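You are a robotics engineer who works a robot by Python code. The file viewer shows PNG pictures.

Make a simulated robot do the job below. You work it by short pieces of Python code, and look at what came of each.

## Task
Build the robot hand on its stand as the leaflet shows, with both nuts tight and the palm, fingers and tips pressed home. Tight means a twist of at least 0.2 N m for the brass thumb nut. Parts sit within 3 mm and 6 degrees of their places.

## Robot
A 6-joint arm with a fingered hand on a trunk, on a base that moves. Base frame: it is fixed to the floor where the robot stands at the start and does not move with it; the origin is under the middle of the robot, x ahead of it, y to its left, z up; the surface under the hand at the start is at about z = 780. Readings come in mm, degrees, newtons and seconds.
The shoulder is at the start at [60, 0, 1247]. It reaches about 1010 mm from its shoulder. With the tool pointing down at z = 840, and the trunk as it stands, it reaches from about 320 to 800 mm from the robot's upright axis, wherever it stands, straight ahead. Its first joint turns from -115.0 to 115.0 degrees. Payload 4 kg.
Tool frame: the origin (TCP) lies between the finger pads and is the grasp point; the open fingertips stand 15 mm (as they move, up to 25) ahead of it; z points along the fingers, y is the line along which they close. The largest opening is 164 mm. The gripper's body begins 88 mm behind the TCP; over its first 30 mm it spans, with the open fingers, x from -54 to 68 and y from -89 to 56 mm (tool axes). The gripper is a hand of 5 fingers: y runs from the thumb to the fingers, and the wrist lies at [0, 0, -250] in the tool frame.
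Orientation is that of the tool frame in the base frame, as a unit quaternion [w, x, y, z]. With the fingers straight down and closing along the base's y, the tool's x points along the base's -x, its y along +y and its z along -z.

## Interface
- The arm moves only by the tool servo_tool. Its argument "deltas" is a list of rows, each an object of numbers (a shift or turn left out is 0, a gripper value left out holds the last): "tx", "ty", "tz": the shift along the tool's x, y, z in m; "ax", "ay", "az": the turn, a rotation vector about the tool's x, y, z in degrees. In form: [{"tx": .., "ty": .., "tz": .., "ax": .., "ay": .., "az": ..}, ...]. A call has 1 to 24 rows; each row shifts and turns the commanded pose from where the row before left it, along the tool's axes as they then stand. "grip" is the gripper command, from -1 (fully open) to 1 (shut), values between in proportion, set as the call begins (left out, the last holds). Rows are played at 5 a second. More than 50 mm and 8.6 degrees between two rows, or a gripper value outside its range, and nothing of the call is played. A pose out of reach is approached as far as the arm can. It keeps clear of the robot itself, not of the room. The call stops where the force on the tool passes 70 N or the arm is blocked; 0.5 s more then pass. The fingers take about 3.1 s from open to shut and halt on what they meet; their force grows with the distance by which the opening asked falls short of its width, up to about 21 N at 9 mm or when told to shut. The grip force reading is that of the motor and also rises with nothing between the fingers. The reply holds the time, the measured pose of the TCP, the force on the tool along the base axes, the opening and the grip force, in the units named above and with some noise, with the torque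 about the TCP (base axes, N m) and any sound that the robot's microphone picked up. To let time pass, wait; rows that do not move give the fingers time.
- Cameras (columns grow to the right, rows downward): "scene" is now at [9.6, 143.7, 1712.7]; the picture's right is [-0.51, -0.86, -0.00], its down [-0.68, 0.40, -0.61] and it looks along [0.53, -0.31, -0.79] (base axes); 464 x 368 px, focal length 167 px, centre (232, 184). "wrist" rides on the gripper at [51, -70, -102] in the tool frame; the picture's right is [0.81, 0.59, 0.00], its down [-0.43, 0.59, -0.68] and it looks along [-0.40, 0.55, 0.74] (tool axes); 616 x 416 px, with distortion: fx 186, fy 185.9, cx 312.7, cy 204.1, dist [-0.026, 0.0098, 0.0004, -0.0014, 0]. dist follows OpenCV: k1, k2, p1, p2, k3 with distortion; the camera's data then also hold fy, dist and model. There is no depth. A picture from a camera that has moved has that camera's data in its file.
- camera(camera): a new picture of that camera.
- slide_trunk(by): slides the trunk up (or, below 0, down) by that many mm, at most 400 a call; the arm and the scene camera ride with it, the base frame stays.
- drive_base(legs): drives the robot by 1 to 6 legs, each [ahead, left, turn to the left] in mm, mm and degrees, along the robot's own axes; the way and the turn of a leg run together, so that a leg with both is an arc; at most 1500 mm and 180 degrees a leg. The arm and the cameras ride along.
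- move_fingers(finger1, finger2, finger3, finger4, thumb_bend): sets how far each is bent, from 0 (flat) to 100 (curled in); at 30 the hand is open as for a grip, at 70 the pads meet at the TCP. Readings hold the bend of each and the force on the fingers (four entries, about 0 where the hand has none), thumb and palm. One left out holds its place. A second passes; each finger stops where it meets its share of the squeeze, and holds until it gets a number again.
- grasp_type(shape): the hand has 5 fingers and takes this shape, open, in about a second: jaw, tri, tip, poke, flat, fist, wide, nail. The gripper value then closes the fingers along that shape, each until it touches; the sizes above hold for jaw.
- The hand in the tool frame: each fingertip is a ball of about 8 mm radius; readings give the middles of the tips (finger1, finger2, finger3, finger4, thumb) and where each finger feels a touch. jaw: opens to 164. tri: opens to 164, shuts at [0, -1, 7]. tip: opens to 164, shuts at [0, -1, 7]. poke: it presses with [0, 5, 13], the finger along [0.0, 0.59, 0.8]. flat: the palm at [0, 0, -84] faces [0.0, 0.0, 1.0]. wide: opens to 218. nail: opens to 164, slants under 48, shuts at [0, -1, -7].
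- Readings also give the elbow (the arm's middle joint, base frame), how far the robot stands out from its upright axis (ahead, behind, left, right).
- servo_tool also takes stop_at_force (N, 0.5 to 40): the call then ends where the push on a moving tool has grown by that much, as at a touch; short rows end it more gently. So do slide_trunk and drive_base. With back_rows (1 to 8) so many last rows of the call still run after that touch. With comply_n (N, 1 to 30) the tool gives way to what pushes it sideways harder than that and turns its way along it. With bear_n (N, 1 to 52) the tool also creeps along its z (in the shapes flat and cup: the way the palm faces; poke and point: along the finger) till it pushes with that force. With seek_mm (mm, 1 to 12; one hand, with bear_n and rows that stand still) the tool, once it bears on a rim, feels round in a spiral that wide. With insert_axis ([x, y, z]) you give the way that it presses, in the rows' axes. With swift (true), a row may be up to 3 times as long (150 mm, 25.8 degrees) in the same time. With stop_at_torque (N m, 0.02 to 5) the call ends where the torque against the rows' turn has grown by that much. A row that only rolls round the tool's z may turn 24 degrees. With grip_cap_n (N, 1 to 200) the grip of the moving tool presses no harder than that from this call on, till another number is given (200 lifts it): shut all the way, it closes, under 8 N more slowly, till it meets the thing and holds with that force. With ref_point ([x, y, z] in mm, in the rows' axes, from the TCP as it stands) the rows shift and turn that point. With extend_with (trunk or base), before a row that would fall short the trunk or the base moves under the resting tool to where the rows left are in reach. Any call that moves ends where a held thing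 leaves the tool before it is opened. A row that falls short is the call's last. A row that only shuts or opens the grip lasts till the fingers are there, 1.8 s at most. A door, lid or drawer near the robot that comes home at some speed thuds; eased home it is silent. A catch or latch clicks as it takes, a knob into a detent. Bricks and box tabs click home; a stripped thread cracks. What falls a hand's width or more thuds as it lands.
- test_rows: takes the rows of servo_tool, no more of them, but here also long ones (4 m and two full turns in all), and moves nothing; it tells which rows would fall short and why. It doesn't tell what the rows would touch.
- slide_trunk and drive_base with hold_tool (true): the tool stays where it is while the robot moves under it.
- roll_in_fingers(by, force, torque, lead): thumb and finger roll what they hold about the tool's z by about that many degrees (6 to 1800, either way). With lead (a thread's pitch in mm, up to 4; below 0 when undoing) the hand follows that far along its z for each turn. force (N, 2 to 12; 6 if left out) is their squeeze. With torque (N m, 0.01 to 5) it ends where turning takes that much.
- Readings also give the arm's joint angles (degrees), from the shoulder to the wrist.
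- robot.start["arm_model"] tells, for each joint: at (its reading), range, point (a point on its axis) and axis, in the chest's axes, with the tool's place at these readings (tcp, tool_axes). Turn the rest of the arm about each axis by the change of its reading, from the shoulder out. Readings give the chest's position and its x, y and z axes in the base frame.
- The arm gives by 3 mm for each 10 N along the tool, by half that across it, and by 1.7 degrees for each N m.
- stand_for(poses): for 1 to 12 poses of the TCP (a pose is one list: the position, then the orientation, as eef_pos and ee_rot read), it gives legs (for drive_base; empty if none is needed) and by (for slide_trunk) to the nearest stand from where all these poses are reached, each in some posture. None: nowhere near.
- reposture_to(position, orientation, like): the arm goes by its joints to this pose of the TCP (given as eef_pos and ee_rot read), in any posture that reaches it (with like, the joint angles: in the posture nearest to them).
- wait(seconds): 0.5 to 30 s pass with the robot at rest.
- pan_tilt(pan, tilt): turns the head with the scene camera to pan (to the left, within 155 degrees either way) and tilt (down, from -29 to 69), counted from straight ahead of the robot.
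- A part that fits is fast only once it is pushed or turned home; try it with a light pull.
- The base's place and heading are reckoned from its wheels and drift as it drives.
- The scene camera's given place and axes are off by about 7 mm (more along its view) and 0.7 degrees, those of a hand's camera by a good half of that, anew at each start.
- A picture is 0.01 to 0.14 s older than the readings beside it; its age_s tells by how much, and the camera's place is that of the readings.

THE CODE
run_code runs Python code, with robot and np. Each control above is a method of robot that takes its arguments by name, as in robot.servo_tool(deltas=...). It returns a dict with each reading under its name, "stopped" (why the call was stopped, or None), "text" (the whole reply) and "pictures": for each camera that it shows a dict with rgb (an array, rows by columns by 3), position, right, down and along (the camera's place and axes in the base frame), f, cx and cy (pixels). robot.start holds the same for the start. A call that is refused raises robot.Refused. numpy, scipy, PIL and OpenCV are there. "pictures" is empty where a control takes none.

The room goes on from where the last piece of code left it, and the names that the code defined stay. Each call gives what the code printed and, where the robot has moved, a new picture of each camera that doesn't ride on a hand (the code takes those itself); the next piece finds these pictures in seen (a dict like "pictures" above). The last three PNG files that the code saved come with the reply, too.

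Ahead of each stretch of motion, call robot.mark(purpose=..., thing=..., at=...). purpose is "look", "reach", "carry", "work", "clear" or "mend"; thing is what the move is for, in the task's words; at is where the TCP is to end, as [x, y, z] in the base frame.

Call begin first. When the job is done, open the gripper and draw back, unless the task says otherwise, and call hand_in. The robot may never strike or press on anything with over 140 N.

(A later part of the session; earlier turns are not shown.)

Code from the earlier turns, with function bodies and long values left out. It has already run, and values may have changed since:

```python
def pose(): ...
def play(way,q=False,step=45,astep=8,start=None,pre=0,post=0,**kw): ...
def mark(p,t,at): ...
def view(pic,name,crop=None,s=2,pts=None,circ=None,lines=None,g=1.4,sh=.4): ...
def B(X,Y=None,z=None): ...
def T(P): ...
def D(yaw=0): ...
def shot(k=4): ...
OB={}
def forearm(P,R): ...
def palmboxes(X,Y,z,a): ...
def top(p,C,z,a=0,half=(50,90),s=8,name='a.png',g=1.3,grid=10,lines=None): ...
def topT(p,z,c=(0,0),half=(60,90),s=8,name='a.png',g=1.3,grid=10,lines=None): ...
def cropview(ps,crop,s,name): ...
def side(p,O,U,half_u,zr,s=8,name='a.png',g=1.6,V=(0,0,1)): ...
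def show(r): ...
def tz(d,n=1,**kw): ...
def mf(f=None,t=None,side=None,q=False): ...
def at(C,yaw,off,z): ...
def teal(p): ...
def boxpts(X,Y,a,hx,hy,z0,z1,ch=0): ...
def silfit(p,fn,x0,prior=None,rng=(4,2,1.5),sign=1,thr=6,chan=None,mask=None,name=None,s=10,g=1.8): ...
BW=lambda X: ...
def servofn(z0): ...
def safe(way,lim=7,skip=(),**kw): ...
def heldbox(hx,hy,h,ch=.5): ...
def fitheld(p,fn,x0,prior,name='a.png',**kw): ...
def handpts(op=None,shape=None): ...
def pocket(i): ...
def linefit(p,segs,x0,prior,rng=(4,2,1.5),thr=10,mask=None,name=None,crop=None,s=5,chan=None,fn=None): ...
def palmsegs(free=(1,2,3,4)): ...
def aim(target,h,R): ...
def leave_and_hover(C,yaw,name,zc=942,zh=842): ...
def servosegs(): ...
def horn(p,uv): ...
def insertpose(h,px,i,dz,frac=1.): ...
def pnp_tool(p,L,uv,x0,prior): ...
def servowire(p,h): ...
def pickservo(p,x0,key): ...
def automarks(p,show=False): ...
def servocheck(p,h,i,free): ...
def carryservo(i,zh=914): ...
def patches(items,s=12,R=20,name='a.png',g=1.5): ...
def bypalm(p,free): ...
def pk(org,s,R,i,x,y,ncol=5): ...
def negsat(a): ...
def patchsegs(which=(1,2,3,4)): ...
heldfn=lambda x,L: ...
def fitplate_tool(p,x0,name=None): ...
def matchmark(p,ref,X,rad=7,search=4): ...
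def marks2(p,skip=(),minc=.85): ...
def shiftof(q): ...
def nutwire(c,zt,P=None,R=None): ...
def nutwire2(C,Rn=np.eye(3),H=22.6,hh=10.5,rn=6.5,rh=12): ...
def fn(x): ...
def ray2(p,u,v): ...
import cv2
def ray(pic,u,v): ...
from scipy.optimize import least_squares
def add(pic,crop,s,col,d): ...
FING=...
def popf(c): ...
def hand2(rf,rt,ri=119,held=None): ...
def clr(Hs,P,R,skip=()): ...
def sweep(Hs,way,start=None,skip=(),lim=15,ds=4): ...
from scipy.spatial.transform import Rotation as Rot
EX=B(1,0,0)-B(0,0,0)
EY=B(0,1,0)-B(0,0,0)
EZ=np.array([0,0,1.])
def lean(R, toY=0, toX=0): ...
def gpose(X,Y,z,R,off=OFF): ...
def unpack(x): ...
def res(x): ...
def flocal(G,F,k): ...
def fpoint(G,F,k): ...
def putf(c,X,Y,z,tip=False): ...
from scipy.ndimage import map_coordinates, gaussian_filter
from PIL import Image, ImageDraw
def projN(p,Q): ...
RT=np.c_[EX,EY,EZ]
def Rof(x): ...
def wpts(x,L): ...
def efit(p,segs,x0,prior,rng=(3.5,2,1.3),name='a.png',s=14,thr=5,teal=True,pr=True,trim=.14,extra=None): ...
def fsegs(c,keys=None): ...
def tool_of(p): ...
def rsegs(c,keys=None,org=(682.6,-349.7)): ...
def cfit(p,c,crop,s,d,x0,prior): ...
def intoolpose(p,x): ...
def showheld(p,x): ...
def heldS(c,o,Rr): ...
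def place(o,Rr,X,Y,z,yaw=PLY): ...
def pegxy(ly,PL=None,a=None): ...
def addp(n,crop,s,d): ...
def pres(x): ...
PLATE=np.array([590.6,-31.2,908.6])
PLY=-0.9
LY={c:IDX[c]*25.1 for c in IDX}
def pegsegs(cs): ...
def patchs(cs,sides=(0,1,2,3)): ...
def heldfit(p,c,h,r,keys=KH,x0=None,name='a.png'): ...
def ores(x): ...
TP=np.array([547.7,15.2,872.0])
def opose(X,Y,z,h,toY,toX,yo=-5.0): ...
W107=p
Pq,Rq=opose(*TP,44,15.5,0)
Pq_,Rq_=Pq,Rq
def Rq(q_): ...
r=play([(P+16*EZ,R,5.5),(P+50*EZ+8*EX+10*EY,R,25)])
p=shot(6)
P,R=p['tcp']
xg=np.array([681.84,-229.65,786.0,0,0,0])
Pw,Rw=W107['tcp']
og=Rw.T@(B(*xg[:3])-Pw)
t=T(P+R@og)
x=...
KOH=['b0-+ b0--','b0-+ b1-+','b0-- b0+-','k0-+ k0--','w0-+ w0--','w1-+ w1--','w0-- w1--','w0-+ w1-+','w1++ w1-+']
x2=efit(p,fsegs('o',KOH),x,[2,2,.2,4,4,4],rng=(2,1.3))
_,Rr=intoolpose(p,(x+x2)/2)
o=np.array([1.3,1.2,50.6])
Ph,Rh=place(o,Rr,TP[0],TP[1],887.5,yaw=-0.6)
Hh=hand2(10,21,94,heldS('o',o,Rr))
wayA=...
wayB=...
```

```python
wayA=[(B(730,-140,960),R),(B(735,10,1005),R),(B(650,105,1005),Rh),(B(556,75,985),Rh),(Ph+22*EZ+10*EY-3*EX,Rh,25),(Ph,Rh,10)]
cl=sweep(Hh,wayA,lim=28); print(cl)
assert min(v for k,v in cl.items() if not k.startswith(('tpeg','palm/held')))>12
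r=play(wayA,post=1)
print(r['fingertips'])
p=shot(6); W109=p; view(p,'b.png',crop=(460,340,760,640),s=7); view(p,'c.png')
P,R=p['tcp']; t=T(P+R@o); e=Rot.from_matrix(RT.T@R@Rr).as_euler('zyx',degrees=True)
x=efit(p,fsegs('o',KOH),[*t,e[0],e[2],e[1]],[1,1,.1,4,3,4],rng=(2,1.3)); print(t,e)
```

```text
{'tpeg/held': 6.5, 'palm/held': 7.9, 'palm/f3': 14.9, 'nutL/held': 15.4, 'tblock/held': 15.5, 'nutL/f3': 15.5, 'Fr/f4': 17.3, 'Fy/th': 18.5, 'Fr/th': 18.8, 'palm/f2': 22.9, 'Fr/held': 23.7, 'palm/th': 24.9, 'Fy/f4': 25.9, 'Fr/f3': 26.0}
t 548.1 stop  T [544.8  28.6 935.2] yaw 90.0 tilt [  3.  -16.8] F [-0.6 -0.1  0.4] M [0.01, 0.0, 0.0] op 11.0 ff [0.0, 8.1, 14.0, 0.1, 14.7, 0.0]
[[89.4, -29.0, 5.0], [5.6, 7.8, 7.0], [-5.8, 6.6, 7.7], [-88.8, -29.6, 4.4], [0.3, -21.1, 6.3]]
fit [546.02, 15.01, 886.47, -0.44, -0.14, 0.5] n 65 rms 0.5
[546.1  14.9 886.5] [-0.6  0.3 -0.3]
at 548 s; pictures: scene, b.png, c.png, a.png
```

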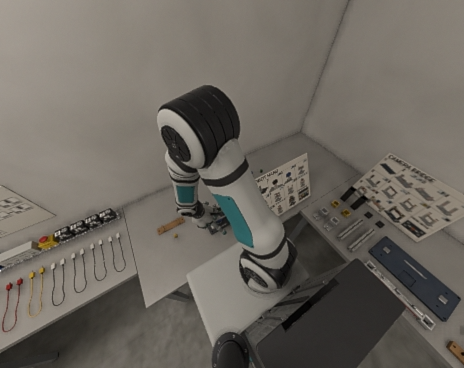

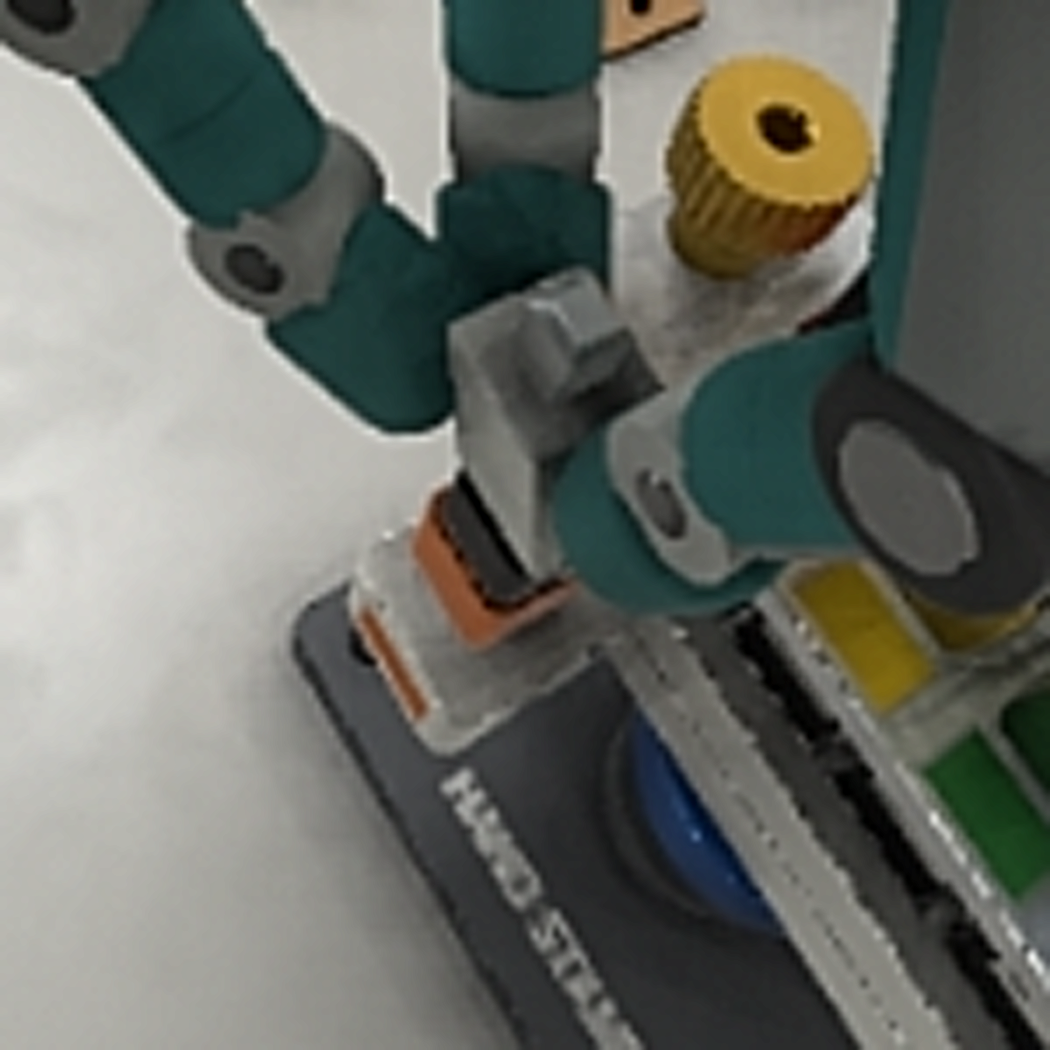

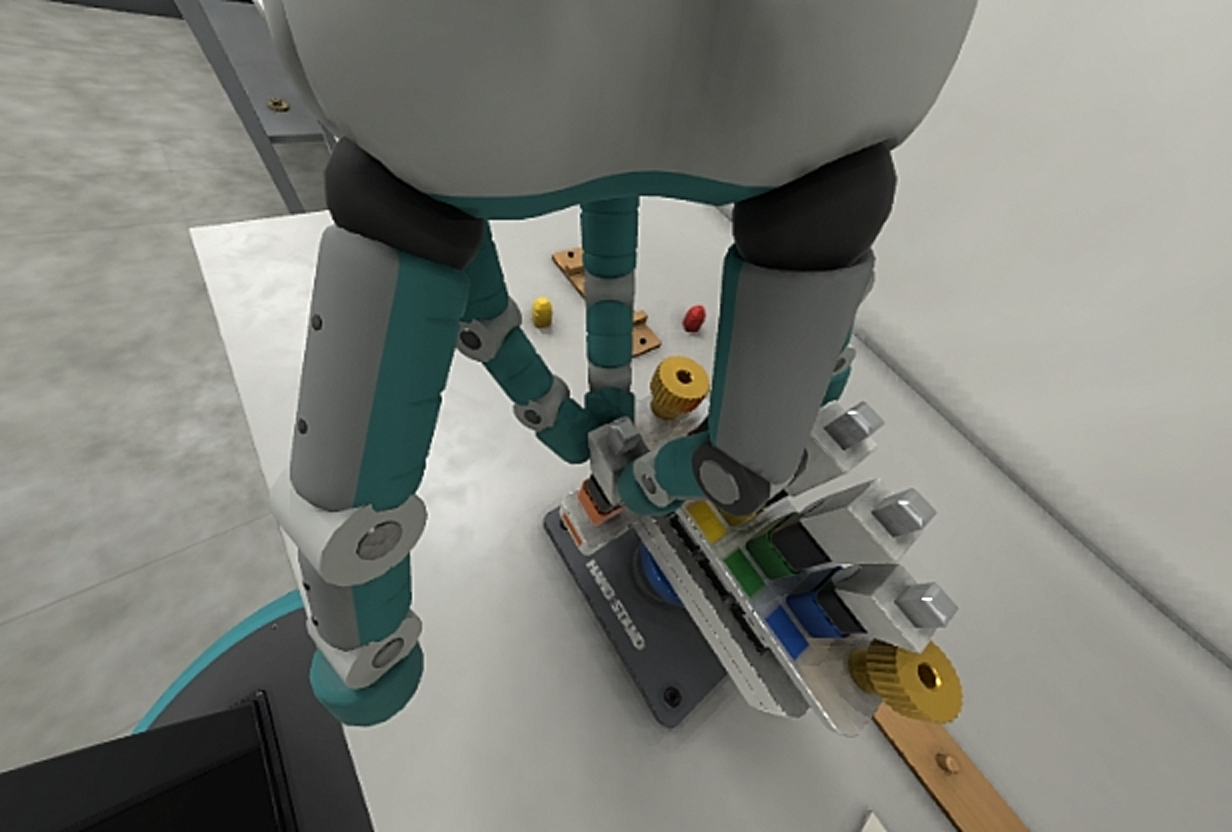

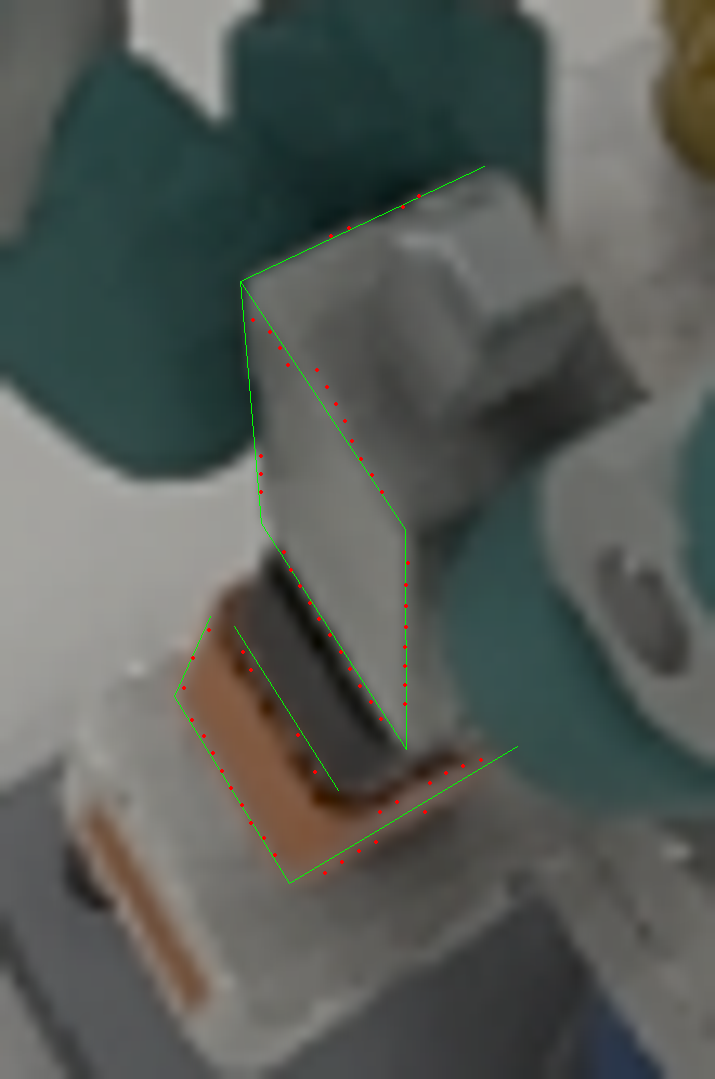

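```python
xp=efit(p,patchs('g',(1,2,3))+patchs('b',(1,2,3))+patchs('y',(1,3)),[*PLATE,PLY,0,0],[2,2,.3,.3,.1,.1],name='c.png',rng=(2.5,1.5,1.2))
print('peg',xp[:2]+[-42.6,46.8])
top(p,(548,15),872,a=0,half=(25,25),s=16,name='a.png',grid=5)
obs=marks2(p,skip=('PEG','SL','nut2')); print(obs)
```

```text
fit [590.43, -31.46, 908.38, -0.97, 0.02, -0.0] n 66 rms 0.41
peg [547.8  15.3]
sFR 0.96; 
{'sFR': array([279.1,  67. ])}
at 548 s; pictures: c.png, a.png
```

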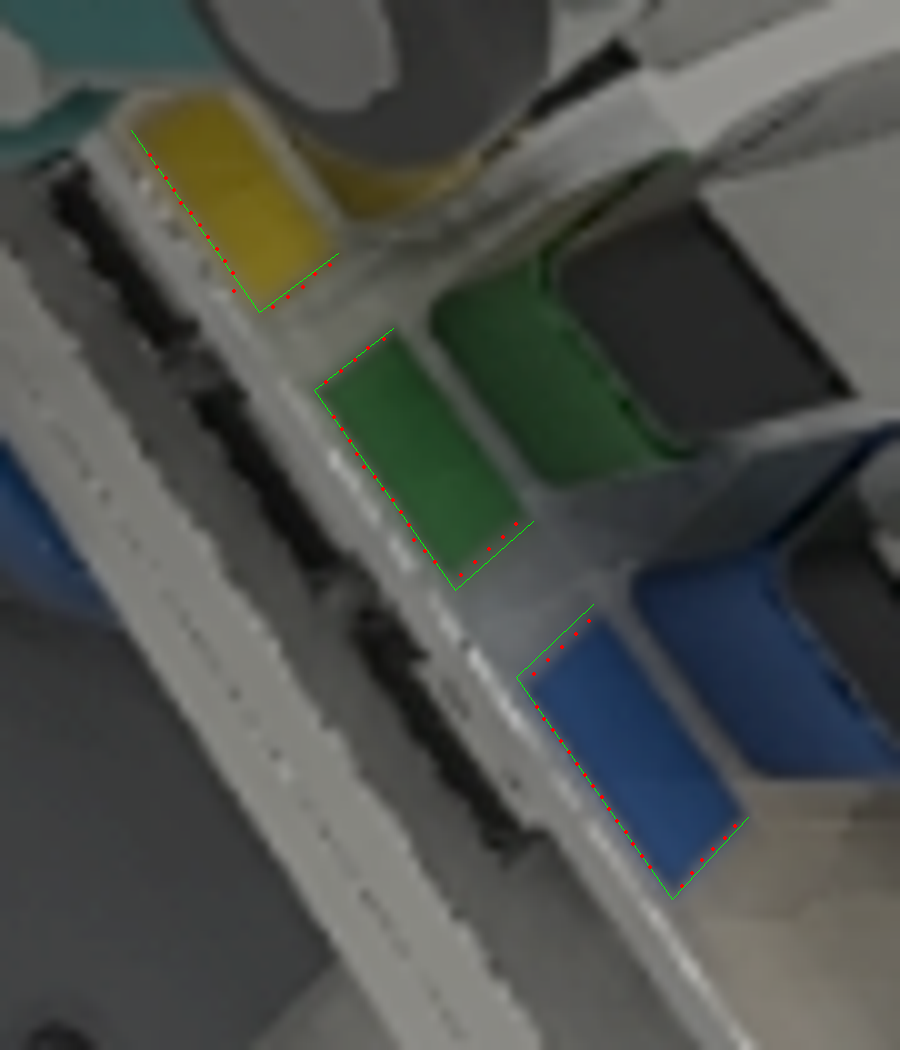

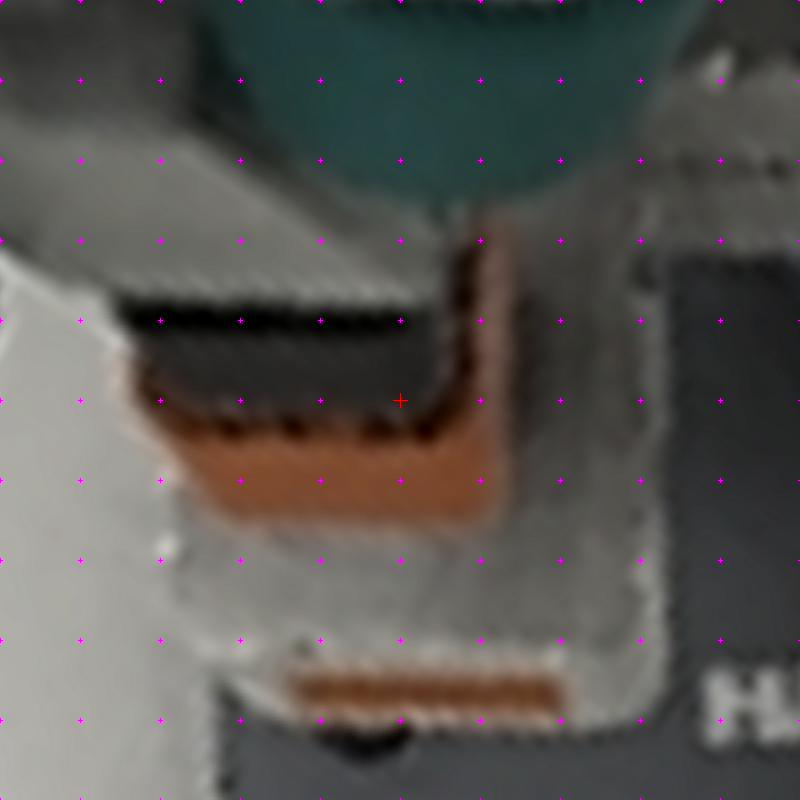

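```python
P,R=pose(); d=1.7*EX+0.1*EY
r=play([(P+d-2*EZ,R,3),(P+d-19*EZ,R,2)],stop_at_force=4)
p=shot(6); W110=p; view(p,'b.png',crop=(460,340,760,640),s=7)
P,R=p['tcp']; print('origin',T(P+R@o))
```

```text
t 550.5 stop stopped in row 9: the force on the tool changed by as much as was aske T [546.1  28.5 918.3] yaw 90.1 tilt [  3.2 -16.6] F [-1.3 -2.  -1.4] M [-0.04, 0.05, 0.0] op 11.5 ff [0.0, 7.4, 13.1, 0.1, 15.2, 0.1]
  >> ['heard: snap']
origin [547.6  15.  869.5]
at 551 s; pictures: scene, b.png
```

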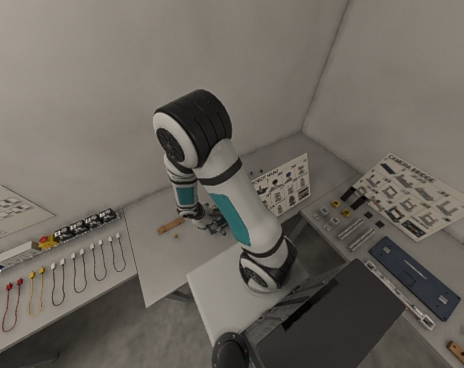

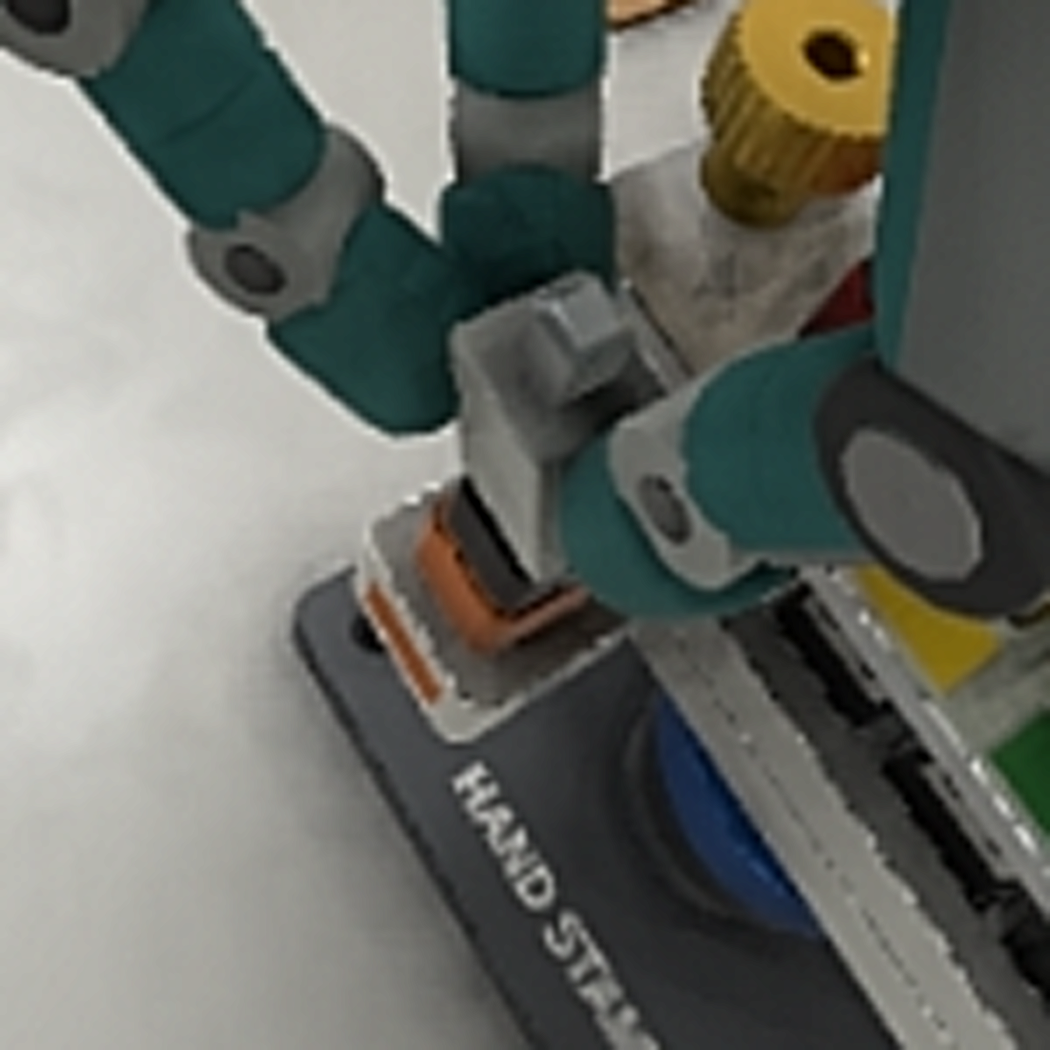

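```python
putf('o',TP[0],TP[1],871.0); OB.pop('tpeg')
TIPS={'o':(706,75),'r':(781,151),'y':(629,220),'b':(797,-414),'g':(776,-486)}
names=sorted([n for n in globals() if n[0]=='W' and n[1:].isdigit() and isinstance(globals()[n],dict) and 'dist' in globals()[n]],key=lambda s:int(s[1:]))
def tipviews(c,nmax=20,maxd=330):
    out=[]
    for n in names:
        w=globals()[n]; Q=B(*TIPS[c],793); d=Q-np.array(w['position'])
        if d@np.array(w['along'])<0.45*np.linalg.norm(d) or np.linalg.norm(d)>maxd: continue
        u,v=projN(w,Q)[0]
        if not(8<u<608 and 8<v<408): continue
        px=np.array(w['rgb'][int(round(v)),int(round(u))],float)
        if px.max()-px.min()<0.35*px.max() or px.max()<35: continue
        ok={'o':px[0]>1.3*px[1],'r':px[0]>1.6*px[1],'y':px[0]>1.5*px[2] and px[0]>px[1]*.95,'b':px[2]>1.3*px[1],'g':px[1]>1.25*px[2] and px[1]>px[0]}[c]
        if ok: out.append((n,np.linalg.norm(d)))
    return sorted(out,key=lambda a:a[1])[:nmax]
def rect(w,Q,half=22,sz=220):
    # virtual pinhole view, upright, looking at Q
    C=np.array(w['position']); a=Q-C; dist=np.linalg.norm(a); a/=dist
    rr=np.cross(a,EZ); rr/=np.linalg.norm(rr); dn=np.cross(a,rr)
    g=np.linspace(-half,half,sz); U,V=np.meshgrid(g,g)
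    uv=projN(w,(Q+U[...,None]*rr+V[...,None]*dn).reshape(-1,3)).reshape(sz,sz,2)
    im=cv2.remap(np.array(w['rgb'],np.float32),uv[...,0].astype(np.float32),uv[...,1].astype(np.float32),cv2.INTER_CUBIC)
    ta=T(C+a)-T(C)
    return np.uint8(np.clip(255*(np.clip(im,0,255)/255)**.7,0,255)),np.degrees(np.arctan2(ta[1],ta[0])),np.degrees(np.arcsin(-ta[2]))
def sheet(c,lst,name,Q=None,half=22,ncol=5,sz=220):
    S_=Image.new('RGB',(ncol*sz,((len(lst)-1)//ncol+1)*sz)); d=ImageDraw.Draw(S_)
    for i,n in enumerate(lst):
        im,az,el=rect(globals()[n],B(*TIPS[c],794) if Q is None else Q,half,sz); S_.paste(Image.fromarray(im),(i%ncol*sz,i//ncol*sz)); d.text((i%ncol*sz+3,i//ncol*sz+3),f'{n} az{az:.0f} el{el:.0f}',fill=(255,0,255))
    S_.save(name)
for c,nm in zip('obg','abc'):
    l=tipviews(c,20); print(c,[(n,round(d)) for n,d in l]); sheet(c,[n for n,_ in l],nm+'.png')
```

```text
o [('W59', 260), ('W10', 261), ('W24', 262), ('W48', 276), ('W45', 278), ('W44', 284), ('W47', 287), ('W105', 311), ('W49', 313), ('W75', 316), ('W32', 317), ('W104', 317), ('W58', 319), ('W76', 323), ('W103', 323), ('W57', 324), ('W54', 325), ('W94', 329)]
b [('W20', 187), ('W19', 207), ('W96', 235), ('W107', 280), ('W101', 286), ('W108', 314), ('W106', 319), ('W102', 321), ('W100', 325)]
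g [('W83', 281), ('W82', 281), ('W81', 282), ('W84', 283), ('W72', 301), ('W71', 301), ('W80', 315), ('W85', 317)]
at 551 s; pictures: a.png, b.png, c.png
```

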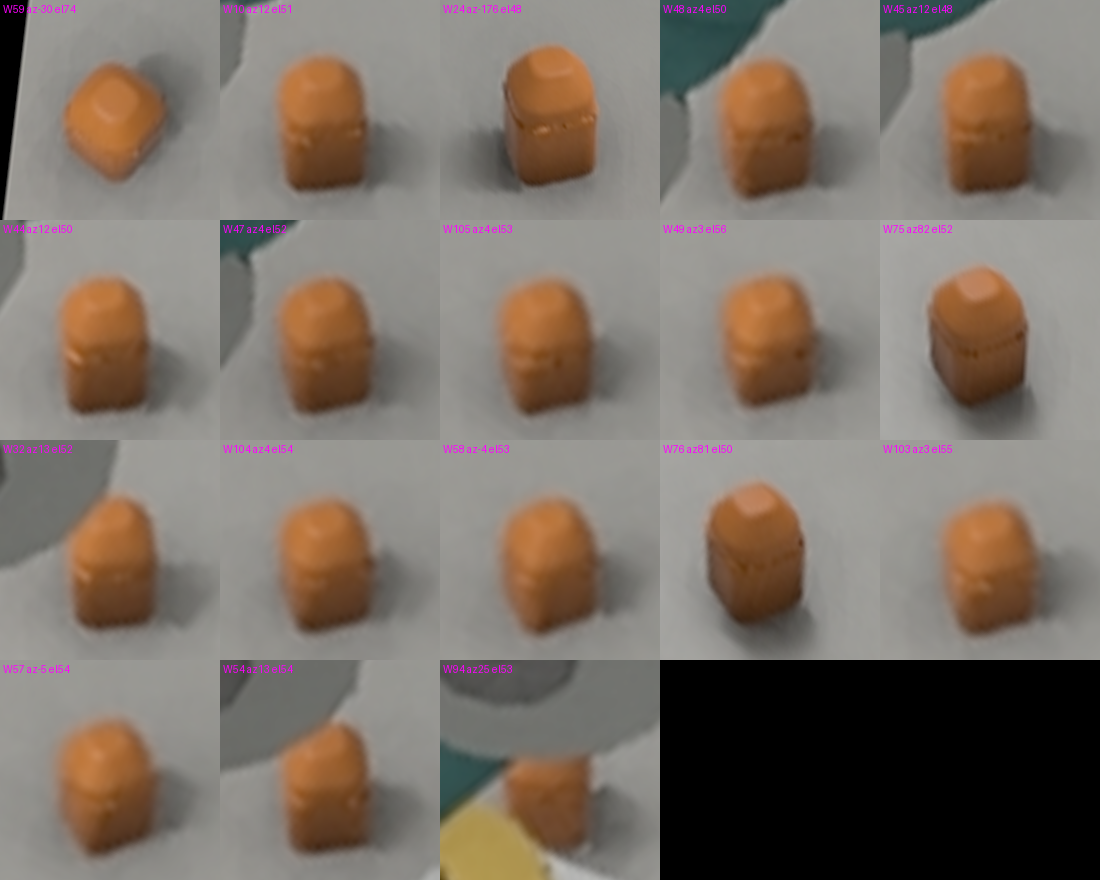

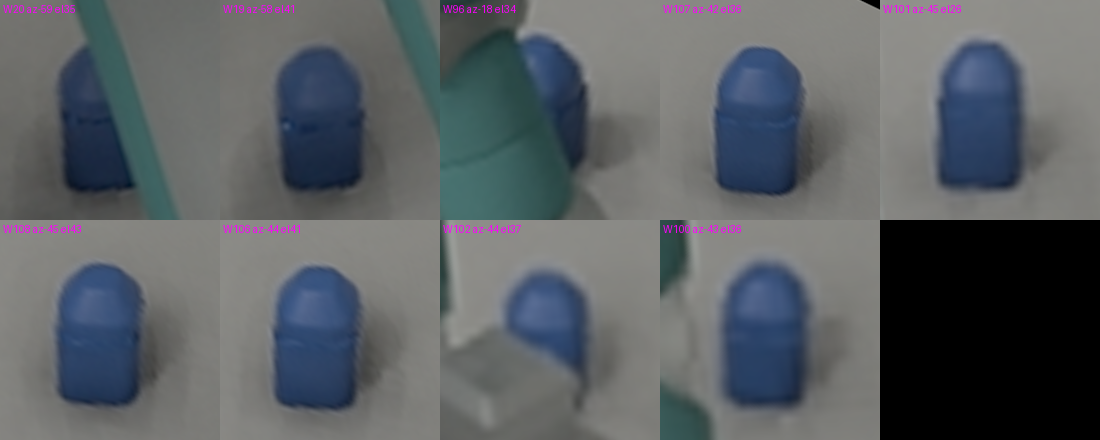

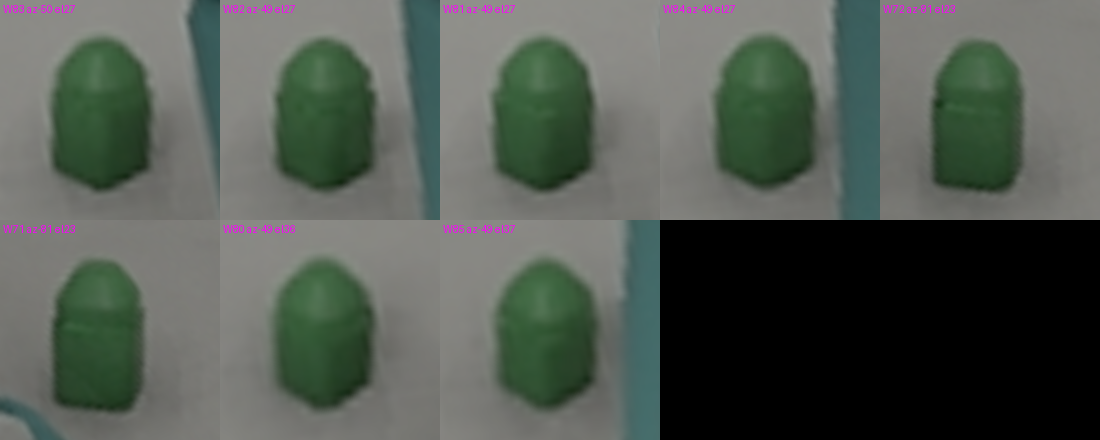

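```python
from scipy.spatial import ConvexHull
def tipmodel(m):
    w,h1,w2,h2,w3,h3=m; L=[]
    for ww,z,ch in ((w,0,1.2),(w,h1,1.2),(w2,h2,1.6),(w3,h3,.8)):
        for sx in (-1,1):
            for sy in (-1,1): L+=[(sx*ww,sy*(ww-ch),z),(sx*(ww-ch),sy*ww,z)]
    return np.array(L,float)
CH={'o':np.array([1,-.3,-.7]),'r':np.array([1,-.5,-.5]),'y':np.array([.55,.45,-1]),'b':np.array([-.6,-.4,1]),'g':np.array([-.5,1,-.5])}
def hulledges(w,c,x,m,r_,thr=0.012,mask=None):
    L=tipmodel(m); U=projN(w,wpts(x,L)); hv=ConvexHull(U).vertices; ctr=U[hv].mean(0); M=[]
    im=np.array(w['rgb'],float)
    def samp(uv): return np.stack([map_coordinates(im[...,k],[uv[...,1],uv[...,0]],order=1,mode='nearest') for k in range(3)],-1)
    for i,j in zip(hv,np.roll(hv,-1)):
        ln=np.linalg.norm(U[j]-U[i])
        if ln<.8: continue
        td=(U[j]-U[i])/ln; n=np.array([-td[1],td[0]]); n*=np.sign(n@(U[i]-ctr))
        k=max(1,int(ln/1.1))
        for t in (np.arange(k)+.5)/k:
            u=U[i]+(U[j]-U[i])*t
            if not(3<u[0]<612 and 3<u[1]<412): continue
            if mask is not None and mask(u): continue
            ss=np.arange(-r_-1.5,r_+1.51,.1); cc=samp(u+ss[:,None]*n)
            out=cc[-1]; inn=cc[0]
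            if (out.max()-out.min())>0.3*out.max() and out.max()>30: continue   # coloured thing behind or in front
            if inn@CH[c]<0.12*inn.max(): continue
            g=np.linalg.norm(cc[10:]-cc[:-10],axis=1); sg=ss[5:-5]
            g=g*((cc[:-10]-cc[10:])@CH[c]>0)
            kk=np.argmax(g*np.exp(-.5*(sg/(r_*1.2))**2))
            if g[kk]<6 or kk in (0,len(g)-1): continue
            lo,hi=max(0,kk-8),min(len(g),kk+9); ww=np.maximum(g[lo:hi]-.5*g[kk],0); d=(ww*sg[lo:hi]).sum()/ww.sum()
            M.append((i,j,t,n,u+d*n))
    return M
def hullres(w,x,m,M):
    U=projN(w,wpts(x,tipmodel(m)))
    return np.array([((U[i]+(U[j]-U[i])*t)-u)@n for i,j,t,n,u in M])
def tipfit(c,lst,x0,m0,fitm=False,zt=782.0):
    x=np.array(x0,float); m=np.array(m0,float); S_=np.zeros((len(lst),3))
    for r_ in (3,2,1.2,1.0):
        Ms=[hulledges(globals()[n],c,[x[0]+S_[k,0],x[1]+S_[k,1],zt+S_[k,2],x[2],0,0],m,r_) for k,n in enumerate(lst)]
        def f(v):
            mm=v[3:9] if fitm else m; SS=v[9:].reshape(-1,3)
            return np.concatenate([hullres(globals()[n],[v[0]+SS[k,0],v[1]+SS[k,1],zt+SS[k,2],v[2],0,0],mm,Ms[k])/.3 for k,n in enumerate(lst) if Ms[k]]+[v[9:]/.9,(v[3:9]-m0)/2])
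        so=least_squares(f,np.r_[x,m,S_.ravel()],loss='soft_l1'); x=so.x[:3]; S_=so.x[9:].reshape(-1,3)
        if fitm: m=so.x[3:9]
    print(c,x.round(1),m.round(1),'n',sum(map(len,Ms)),'rms',round(float(np.sqrt((so.fun[:sum(map(len,Ms))]**2).mean())*.3),2))
    return x,m
m0=np.array([8,16,7,21,3.3,27.])
xo,mo=tipfit('o',['W59','W10','W24','W45','W44','W47','W105','W75','W76','W57'],[706,75,20],m0,True)
xb,mb=tipfit('b',['W19','W107','W101','W108','W106','W100'],[797,-414,-45],m0,True)
xg_,mg=tipfit('g',['W83','W81','W72','W71','W80','W85'],[776,-486,0],m0,True)
for c,nm in zip('ry','ab'):
    l=tipviews(c,15,380); print(c,[(n,round(d)) for n,d in l]); sheet(c,[n for n,_ in l],nm+'.png')
```

```text
o [702.8  75.3  20.1] [ 7.7 15.2  7.8 20.9  3.1 28.7] n 623 rms 0.3
b [ 796.6 -410.9  -48.8] [ 7.8 19.6  6.4 22.8  3.4 27.5] n 467 rms 0.31
g [ 776.6 -483.8   -4.7] [ 7.7 15.8  6.7 22.8  3.3 27.5] n 328 rms 0.15
r [('W11', 176), ('W34', 185), ('W33', 211), ('W51', 224), ('W17', 329), ('W23', 333), ('W22', 333), ('W30', 337), ('W31', 339), ('W29', 339), ('W28', 340), ('W38', 346), ('W41', 348), ('W21', 352), ('W27', 352)]
y [('W51', 131), ('W50', 160), ('W38', 233), ('W48', 282), ('W47', 294), ('W60', 308), ('W58', 309), ('W57', 313), ('W56', 337), ('W55', 349), ('W110', 368), ('W93', 375), ('W109', 379)]
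at 551 s; pictures: a.png, b.png
```

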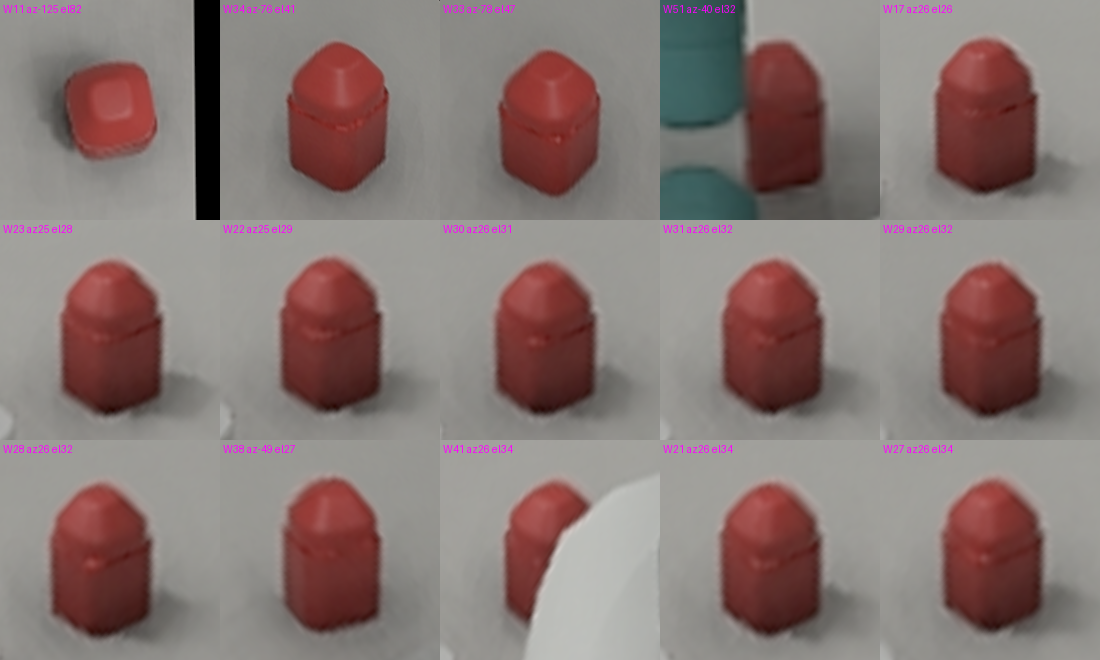

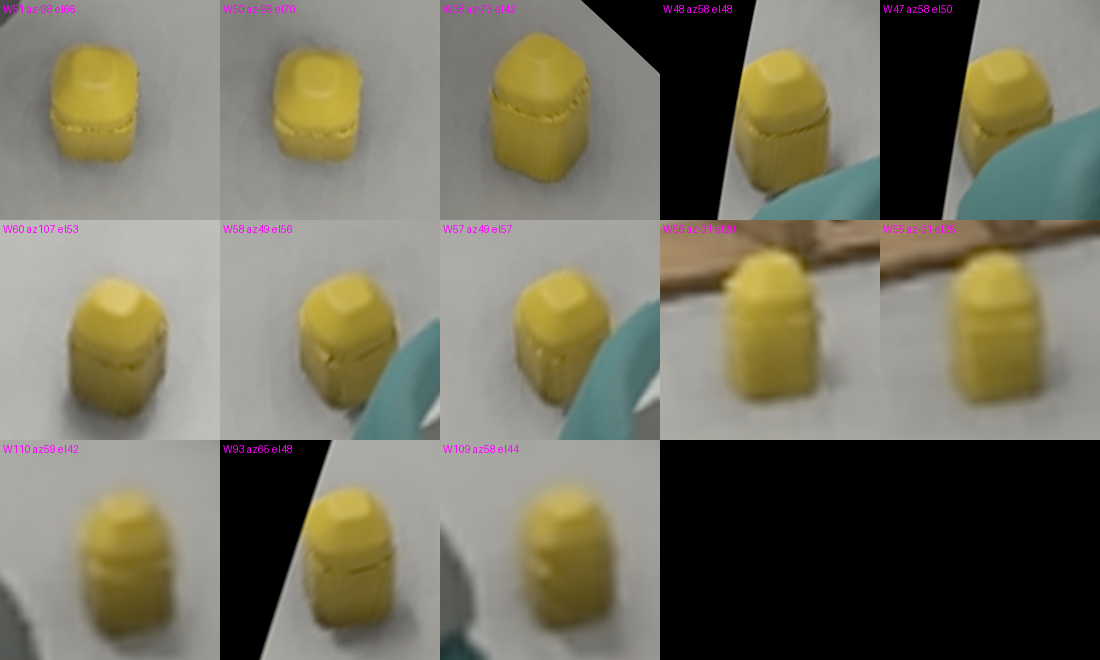

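```python
xr,mr=tipfit('r',['W11','W34','W33','W17','W23','W30','W38'],[781,151,-25],m0,True)
xy,my=tipfit('y',['W51','W50','W38','W60','W93'],[628,220,-10],m0,True)
TM=np.array([7.8,15.8,7.2,21.3,3.3,28.0])
TL={'o':['W59','W10','W24','W45','W44','W47','W105','W75','W76','W57'],'b':['W19','W107','W101','W108','W106','W100'],'g':['W83','W81','W72','W71','W80','W85'],'r':['W11','W34','W33','W17','W23','W30','W38'],'y':['W51','W50','W38','W60','W93']}
TIPX={}
for c,x0 in zip('obgry',(xo,xb,xg_,xr,xy)): TIPX[c]=tipfit(c,TL[c],x0,TM)[0]
```

```text
r [779.8 151.5 -24.4] [ 7.7 17.   6.9 22.4  3.8 27.7] n 676 rms 0.27
y [631.1 217.  -11.2] [ 7.8 17.6  6.6 24.6  2.5 29.7] n 455 rms 0.36
o [702.4  75.1  19.9] [ 7.8 15.8  7.2 21.3  3.3 28. ] n 616 rms 0.3
b [ 796.7 -410.9  -49.8] [ 7.8 15.8  7.2 21.3  3.3 28. ] n 471 rms 0.36
g [ 777.5 -485.2   -4.9] [ 7.8 15.8  7.2 21.3  3.3 28. ] n 330 rms 0.18
r [780.  151.5 -24.1] [ 7.8 15.8  7.2 21.3  3.3 28. ] n 673 rms 0.32
y [631.3 219.2 -10.3] [ 7.8 15.8  7.2 21.3  3.3 28. ] n 506 rms 0.39
at 551 s; pictures: none, as the robot has not moved
```

```python
mark('clear','thumb',B(545,45,975))
r=mf(65.3,62.3,side=0); print(r['fingertips'])
for k in ('red','orange','yellow','bluetip','greentip'): OB.pop(k,None)
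ZTT=782.2
for c,v in TIPX.items(): OB['T'+c]=(v[0],v[1],780,ZTT+28,7.8,7.8,v[2])
OFT=np.array([0,-4.5,6.5])
HY={'o':19.9,'b':40.2,'g':-4.9,'y':-10.3,'r':-24.1}
def tgt(c):
    f=FING[c]
    if c=='o': return np.array([TP[0]+f['tx'],TP[1]+f['ty'],871.0+f['ht']])
    q_=pegxy(LY[c]); return np.array([q_[0]-8,q_[1]+.1,PLATE[2]+f['ht']])
save=dict(OB)
for c in 'obgyr':
    Pg,Rg=gpose(*TIPX[c][:2],ZTT+12,D(HY[c]),OFT)
    print(c,'pick',sweep(hand2(19,26,117),[(Pg,Rg)],start=(Pg+60*EZ,Rg),lim=20,skip=('T'+c,)),sweep(hand2(11,18,93),[(Pg,Rg)],start=(Pg+60*EZ,Rg),lim=20,skip=('T'+c,)),forearm(Pg,Rg))
    OB.pop('T'+c); t=tgt(c)
    Pp,Rp=gpose(t[0],t[1],t[2]+12,D(89.3 if c=='o' else -.9),OFT)
    print('   set',T(Pp).round(0),sweep(hand2(11,18,93),[(Pp,Rp)],start=(Pp+30*EZ,Rp),lim=14,skip=('F'+c,)),sweep(hand2(19,26,117),[(Pp,Rp)],start=(Pp+45*EZ,Rp),lim=14,skip=('F'+c,)),forearm(Pp+45*EZ,Rp))
    OB[f'F{c}p']=(t[0],t[1],t[2],t[2]+28,7.8,7.8,0)
OB.clear(); OB.update(save)
```

```text
t 552.5 stop  T [546.2  28.8 918.7] yaw 90.1 tilt [  3.2 -16.5] F [-0.5  0.1 -0.2] M [0.01, 0.04, -0.02] op 96.4 ff [0.0, 0.1, 1.4, 0.1, 0.1, 0.1]
   bend [9.0, 66.0, 65.0, 9.0, 62.0] tips [[10.4, 14.0, 5.9], [-11.3, 16.8, 5.6], [0.1, -25.2, 7.2]] touch [[-19.8, 17.5, 7.1]]
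[[109.6, -36.1, -10.7], [10.4, 14.0, 5.9], [-11.3, 16.8, 5.6], [-109.8, -35.5, -9.6], [0.1, -25.2, 7.2]]
o pick {} {} (239, [-11.0, 55.0, 0.0, 104.0, 0.0, 21.0, -9.0], 0.0)
   set [545.  26. 942.] {} {} (240, [-8.0, 12.0, 0.0, 142.0, 0.0, 26.0, -82.0], 0.0)
b pick {'rack/f1': 17.5} {'rack/f1': 15.0} (66, [34.0, 80.0, 0.0, 48.0, 0.0, 52.0, -74.0], 0.0)
   set [587. -69. 975.] {'Fg/f2': 0.9, 'Fr/f1': 7.7, 'Fg/th': 8.5, 'Fo/f1': 10.7} {'Fg/f2': 0.9, 'Fg/th': 12.3} (198, [8.0, 12.0, 0.0, 135.0, 0.0, 34.0, -7.0], 0.0)
g pick {} {} (27, [40.0, 90.0, 0.0, 28.0, 0.0, 62.0, -35.0], 0.0)
   set [587. -44. 990.] {'Fy/f2': 3.3, 'Fb/f3': 3.4, 'Fy/th': 9.4, 'Fb/th': 9.6} {'Fy/f2': 3.6, 'Fb/f3': 4.9, 'Fy/th': 13.1, 'Fb/th': 13.4} (225, [4.0, 9.0, 0.0, 135.0, 0.0, 36.0, -4.0], 0.0)
y pick {} {} (356, [-30.0, 54.0, 0.0, 108.0, 0.0, 18.0, 40.0], 0.0)
   set [587. -19. 996.] {'Fg/f3': 3.0, 'Fg/th': 9.6, 'Fr/f2': 12.1} {'Fg/f3': 4.9, 'Fr/f2': 13.4, 'Fg/th': 13.4} (245, [0.0, 8.0, 0.0, 135.0, 0.0, 37.0, 0.0], 0.0)
r pick {} {} (307, [-17.0, 63.0, 0.0, 84.0, 0.0, 33.0, 41.0], 0.0)
   set [588.   6. 987.] {'Fy/f3': 2.1, 'Fb/f4': 8.0, 'Fy/th': 9.0} {'Fy/f3': 2.5, 'Fy/th': 12.7} (254, [-4.0, 10.0, 0.0, 135.0, 0.0, 35.0, 4.0], 0.0)
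at 553 s; pictures: scene
```

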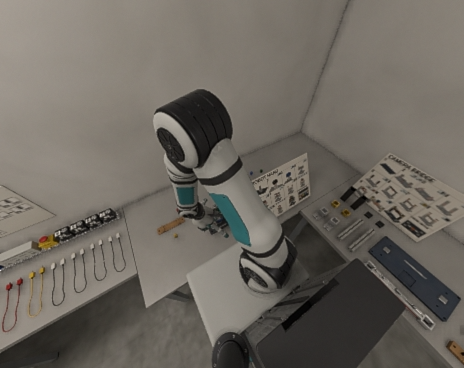

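```python
P,R=pose()
c='o'; Pg,Rg=gpose(*TIPX[c][:2],ZTT+12,D(HY[c]),OFT)
way=[(P-R[:,2]*12-2*EX,R,12),(P-R[:,2]*55-2*EX,R,25),(B(590,125,985),D(70)),(B(690,105,930),D(25)),(Pg+48*EZ,Rg,25)]
tp=np.array(r['fingertips']); Hs=hand2(19,25.5,116)
print(sweep(Hs,way,lim=25))
for w in way: print(forearm(*w[:2]))
```

```text
{'Fo/th': -0.9, 'palm/f3': -0.6, 'Fo/f2': 5.0, 'Fo/f3': 5.2, 'nutL/f3': 12.6, 'palm/th': 13.6, 'Fy/th': 17.3, 'Fr/f4': 17.6, 'Fr/th': 18.6, 'palm/f2': 22.3, 'Fg/th': 25.0}
(277, [-22.0, 25.0, 0.0, 140.0, -44.0, 25.0, -28.0], 0.0)
(305, [-24.0, 18.0, 0.0, 141.0, -34.0, 30.0, -36.0], 0.0)
(320, [-21.0, 20.0, 0.0, 130.0, 0.0, 30.0, -49.0], 0.0)
(294, [-15.0, 36.0, 0.0, 113.0, 0.0, 31.0, -10.0], 0.0)
(249, [-11.0, 48.0, 0.0, 107.0, 0.0, 24.0, -9.0], 0.0)
at 553 s; pictures: none, as the robot has not moved
```

```python
way[0]=(P-R[:,2]*12-1.5*EX-1.2*R[:,1],R,12); way[1]=(P-R[:,2]*55-2*EX-1.2*R[:,1],R,25)
mark('reach','orange tip',Pg)
r=play(way,post=1); print(r['fingertips'])
p=shot(6); W111=p; view(p,'b.png')
def tip1(p,c,x0,prior,name='a.png',mask=None,rs=(3,2,1.2,1.0),pr=True,extra=None,m=None):
    m=TM if m is None else m
    x0=np.array(x0,float); x=x0.copy()
    for r_ in rs:
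        M=hulledges(p,c,x,m,r_,mask=mask)
        def f(v):
            e=hullres(p,v,m,M)/.3
            return np.r_[np.sign(e)*np.sqrt(2*(np.sqrt(1+e*e)-1)),(v-x0)/np.array(prior)*2]
        so=least_squares(f,x); x=so.x
    if name:
        U=projN(p,wpts(x,tipmodel(m))); hv=ConvexHull(U).vertices
        lo=np.maximum(U.min(0)-16,0).astype(int); hi=np.minimum(U.max(0)+16,[616,416]).astype(int); s=int(min(16,1000/max(hi-lo)))
        im=255*(np.array(p['rgb'],float)/255)**.7
        I=Image.fromarray(np.uint8(np.clip(im[lo[1]:hi[1],lo[0]:hi[0]],0,255))).resize(tuple((hi-lo)*s),Image.BICUBIC); d=ImageDraw.Draw(I)
        cv=lambda u:tuple((u-lo+.5)*s)
        d.line([cv(U[i]) for i in list(hv)+[hv[0]]],fill=(0,255,0))
        for ww,z in ((m[0],m[1]),(m[4],m[5]),(m[0],0)):
            d.line([cv(u) for u in projN(p,wpts(x,[(ww,ww,z),(-ww,ww,z),(-ww,-ww,z),(ww,-ww,z),(ww,ww,z)]))],fill=(0,255,255))
        for Q in (extra or []): d.line([cv(u) for u in projN(p,Q)],fill=(255,255,0))
        for mm in M: q_=cv(mm[4]); d.ellipse([q_[0]-1.5,q_[1]-1.5,q_[0]+1.5,q_[1]+1.5],fill=(255,0,255))
        I.rotate(180).save(name)
    if pr: print('tip',c,x.round(2).tolist(),'n',len(M),'rms',round(float(np.sqrt((hullres(p,x,m,M)**2).mean())),2))
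    return x
x=tip1(p,c,[*TIPX[c][:2],ZTT,TIPX[c][2],0,0],[3,3,.1,3,.1,.1])
```

```text
t 556.8 stop  T [707.3  76.4 850.2] yaw 19.9 tilt [-0.1 -0.1] F [-0.9  0.8  0.9] M [0.01, 0.02, -0.02] op 96.4 ff [0.1, 0.1, 0.0, 0.0, 0.0, 0.1]
[[109.8, -35.7, -10.1], [10.4, 14.0, 5.9], [-10.5, 15.5, 6.6], [-109.8, -35.5, -9.6], [1.3, -25.1, 5.6]]
tip o [702.59, 75.78, 782.21, 19.91, 0.0, 0.01] n 57 rms 0.3
at 557 s; pictures: scene, b.png, a.png
```

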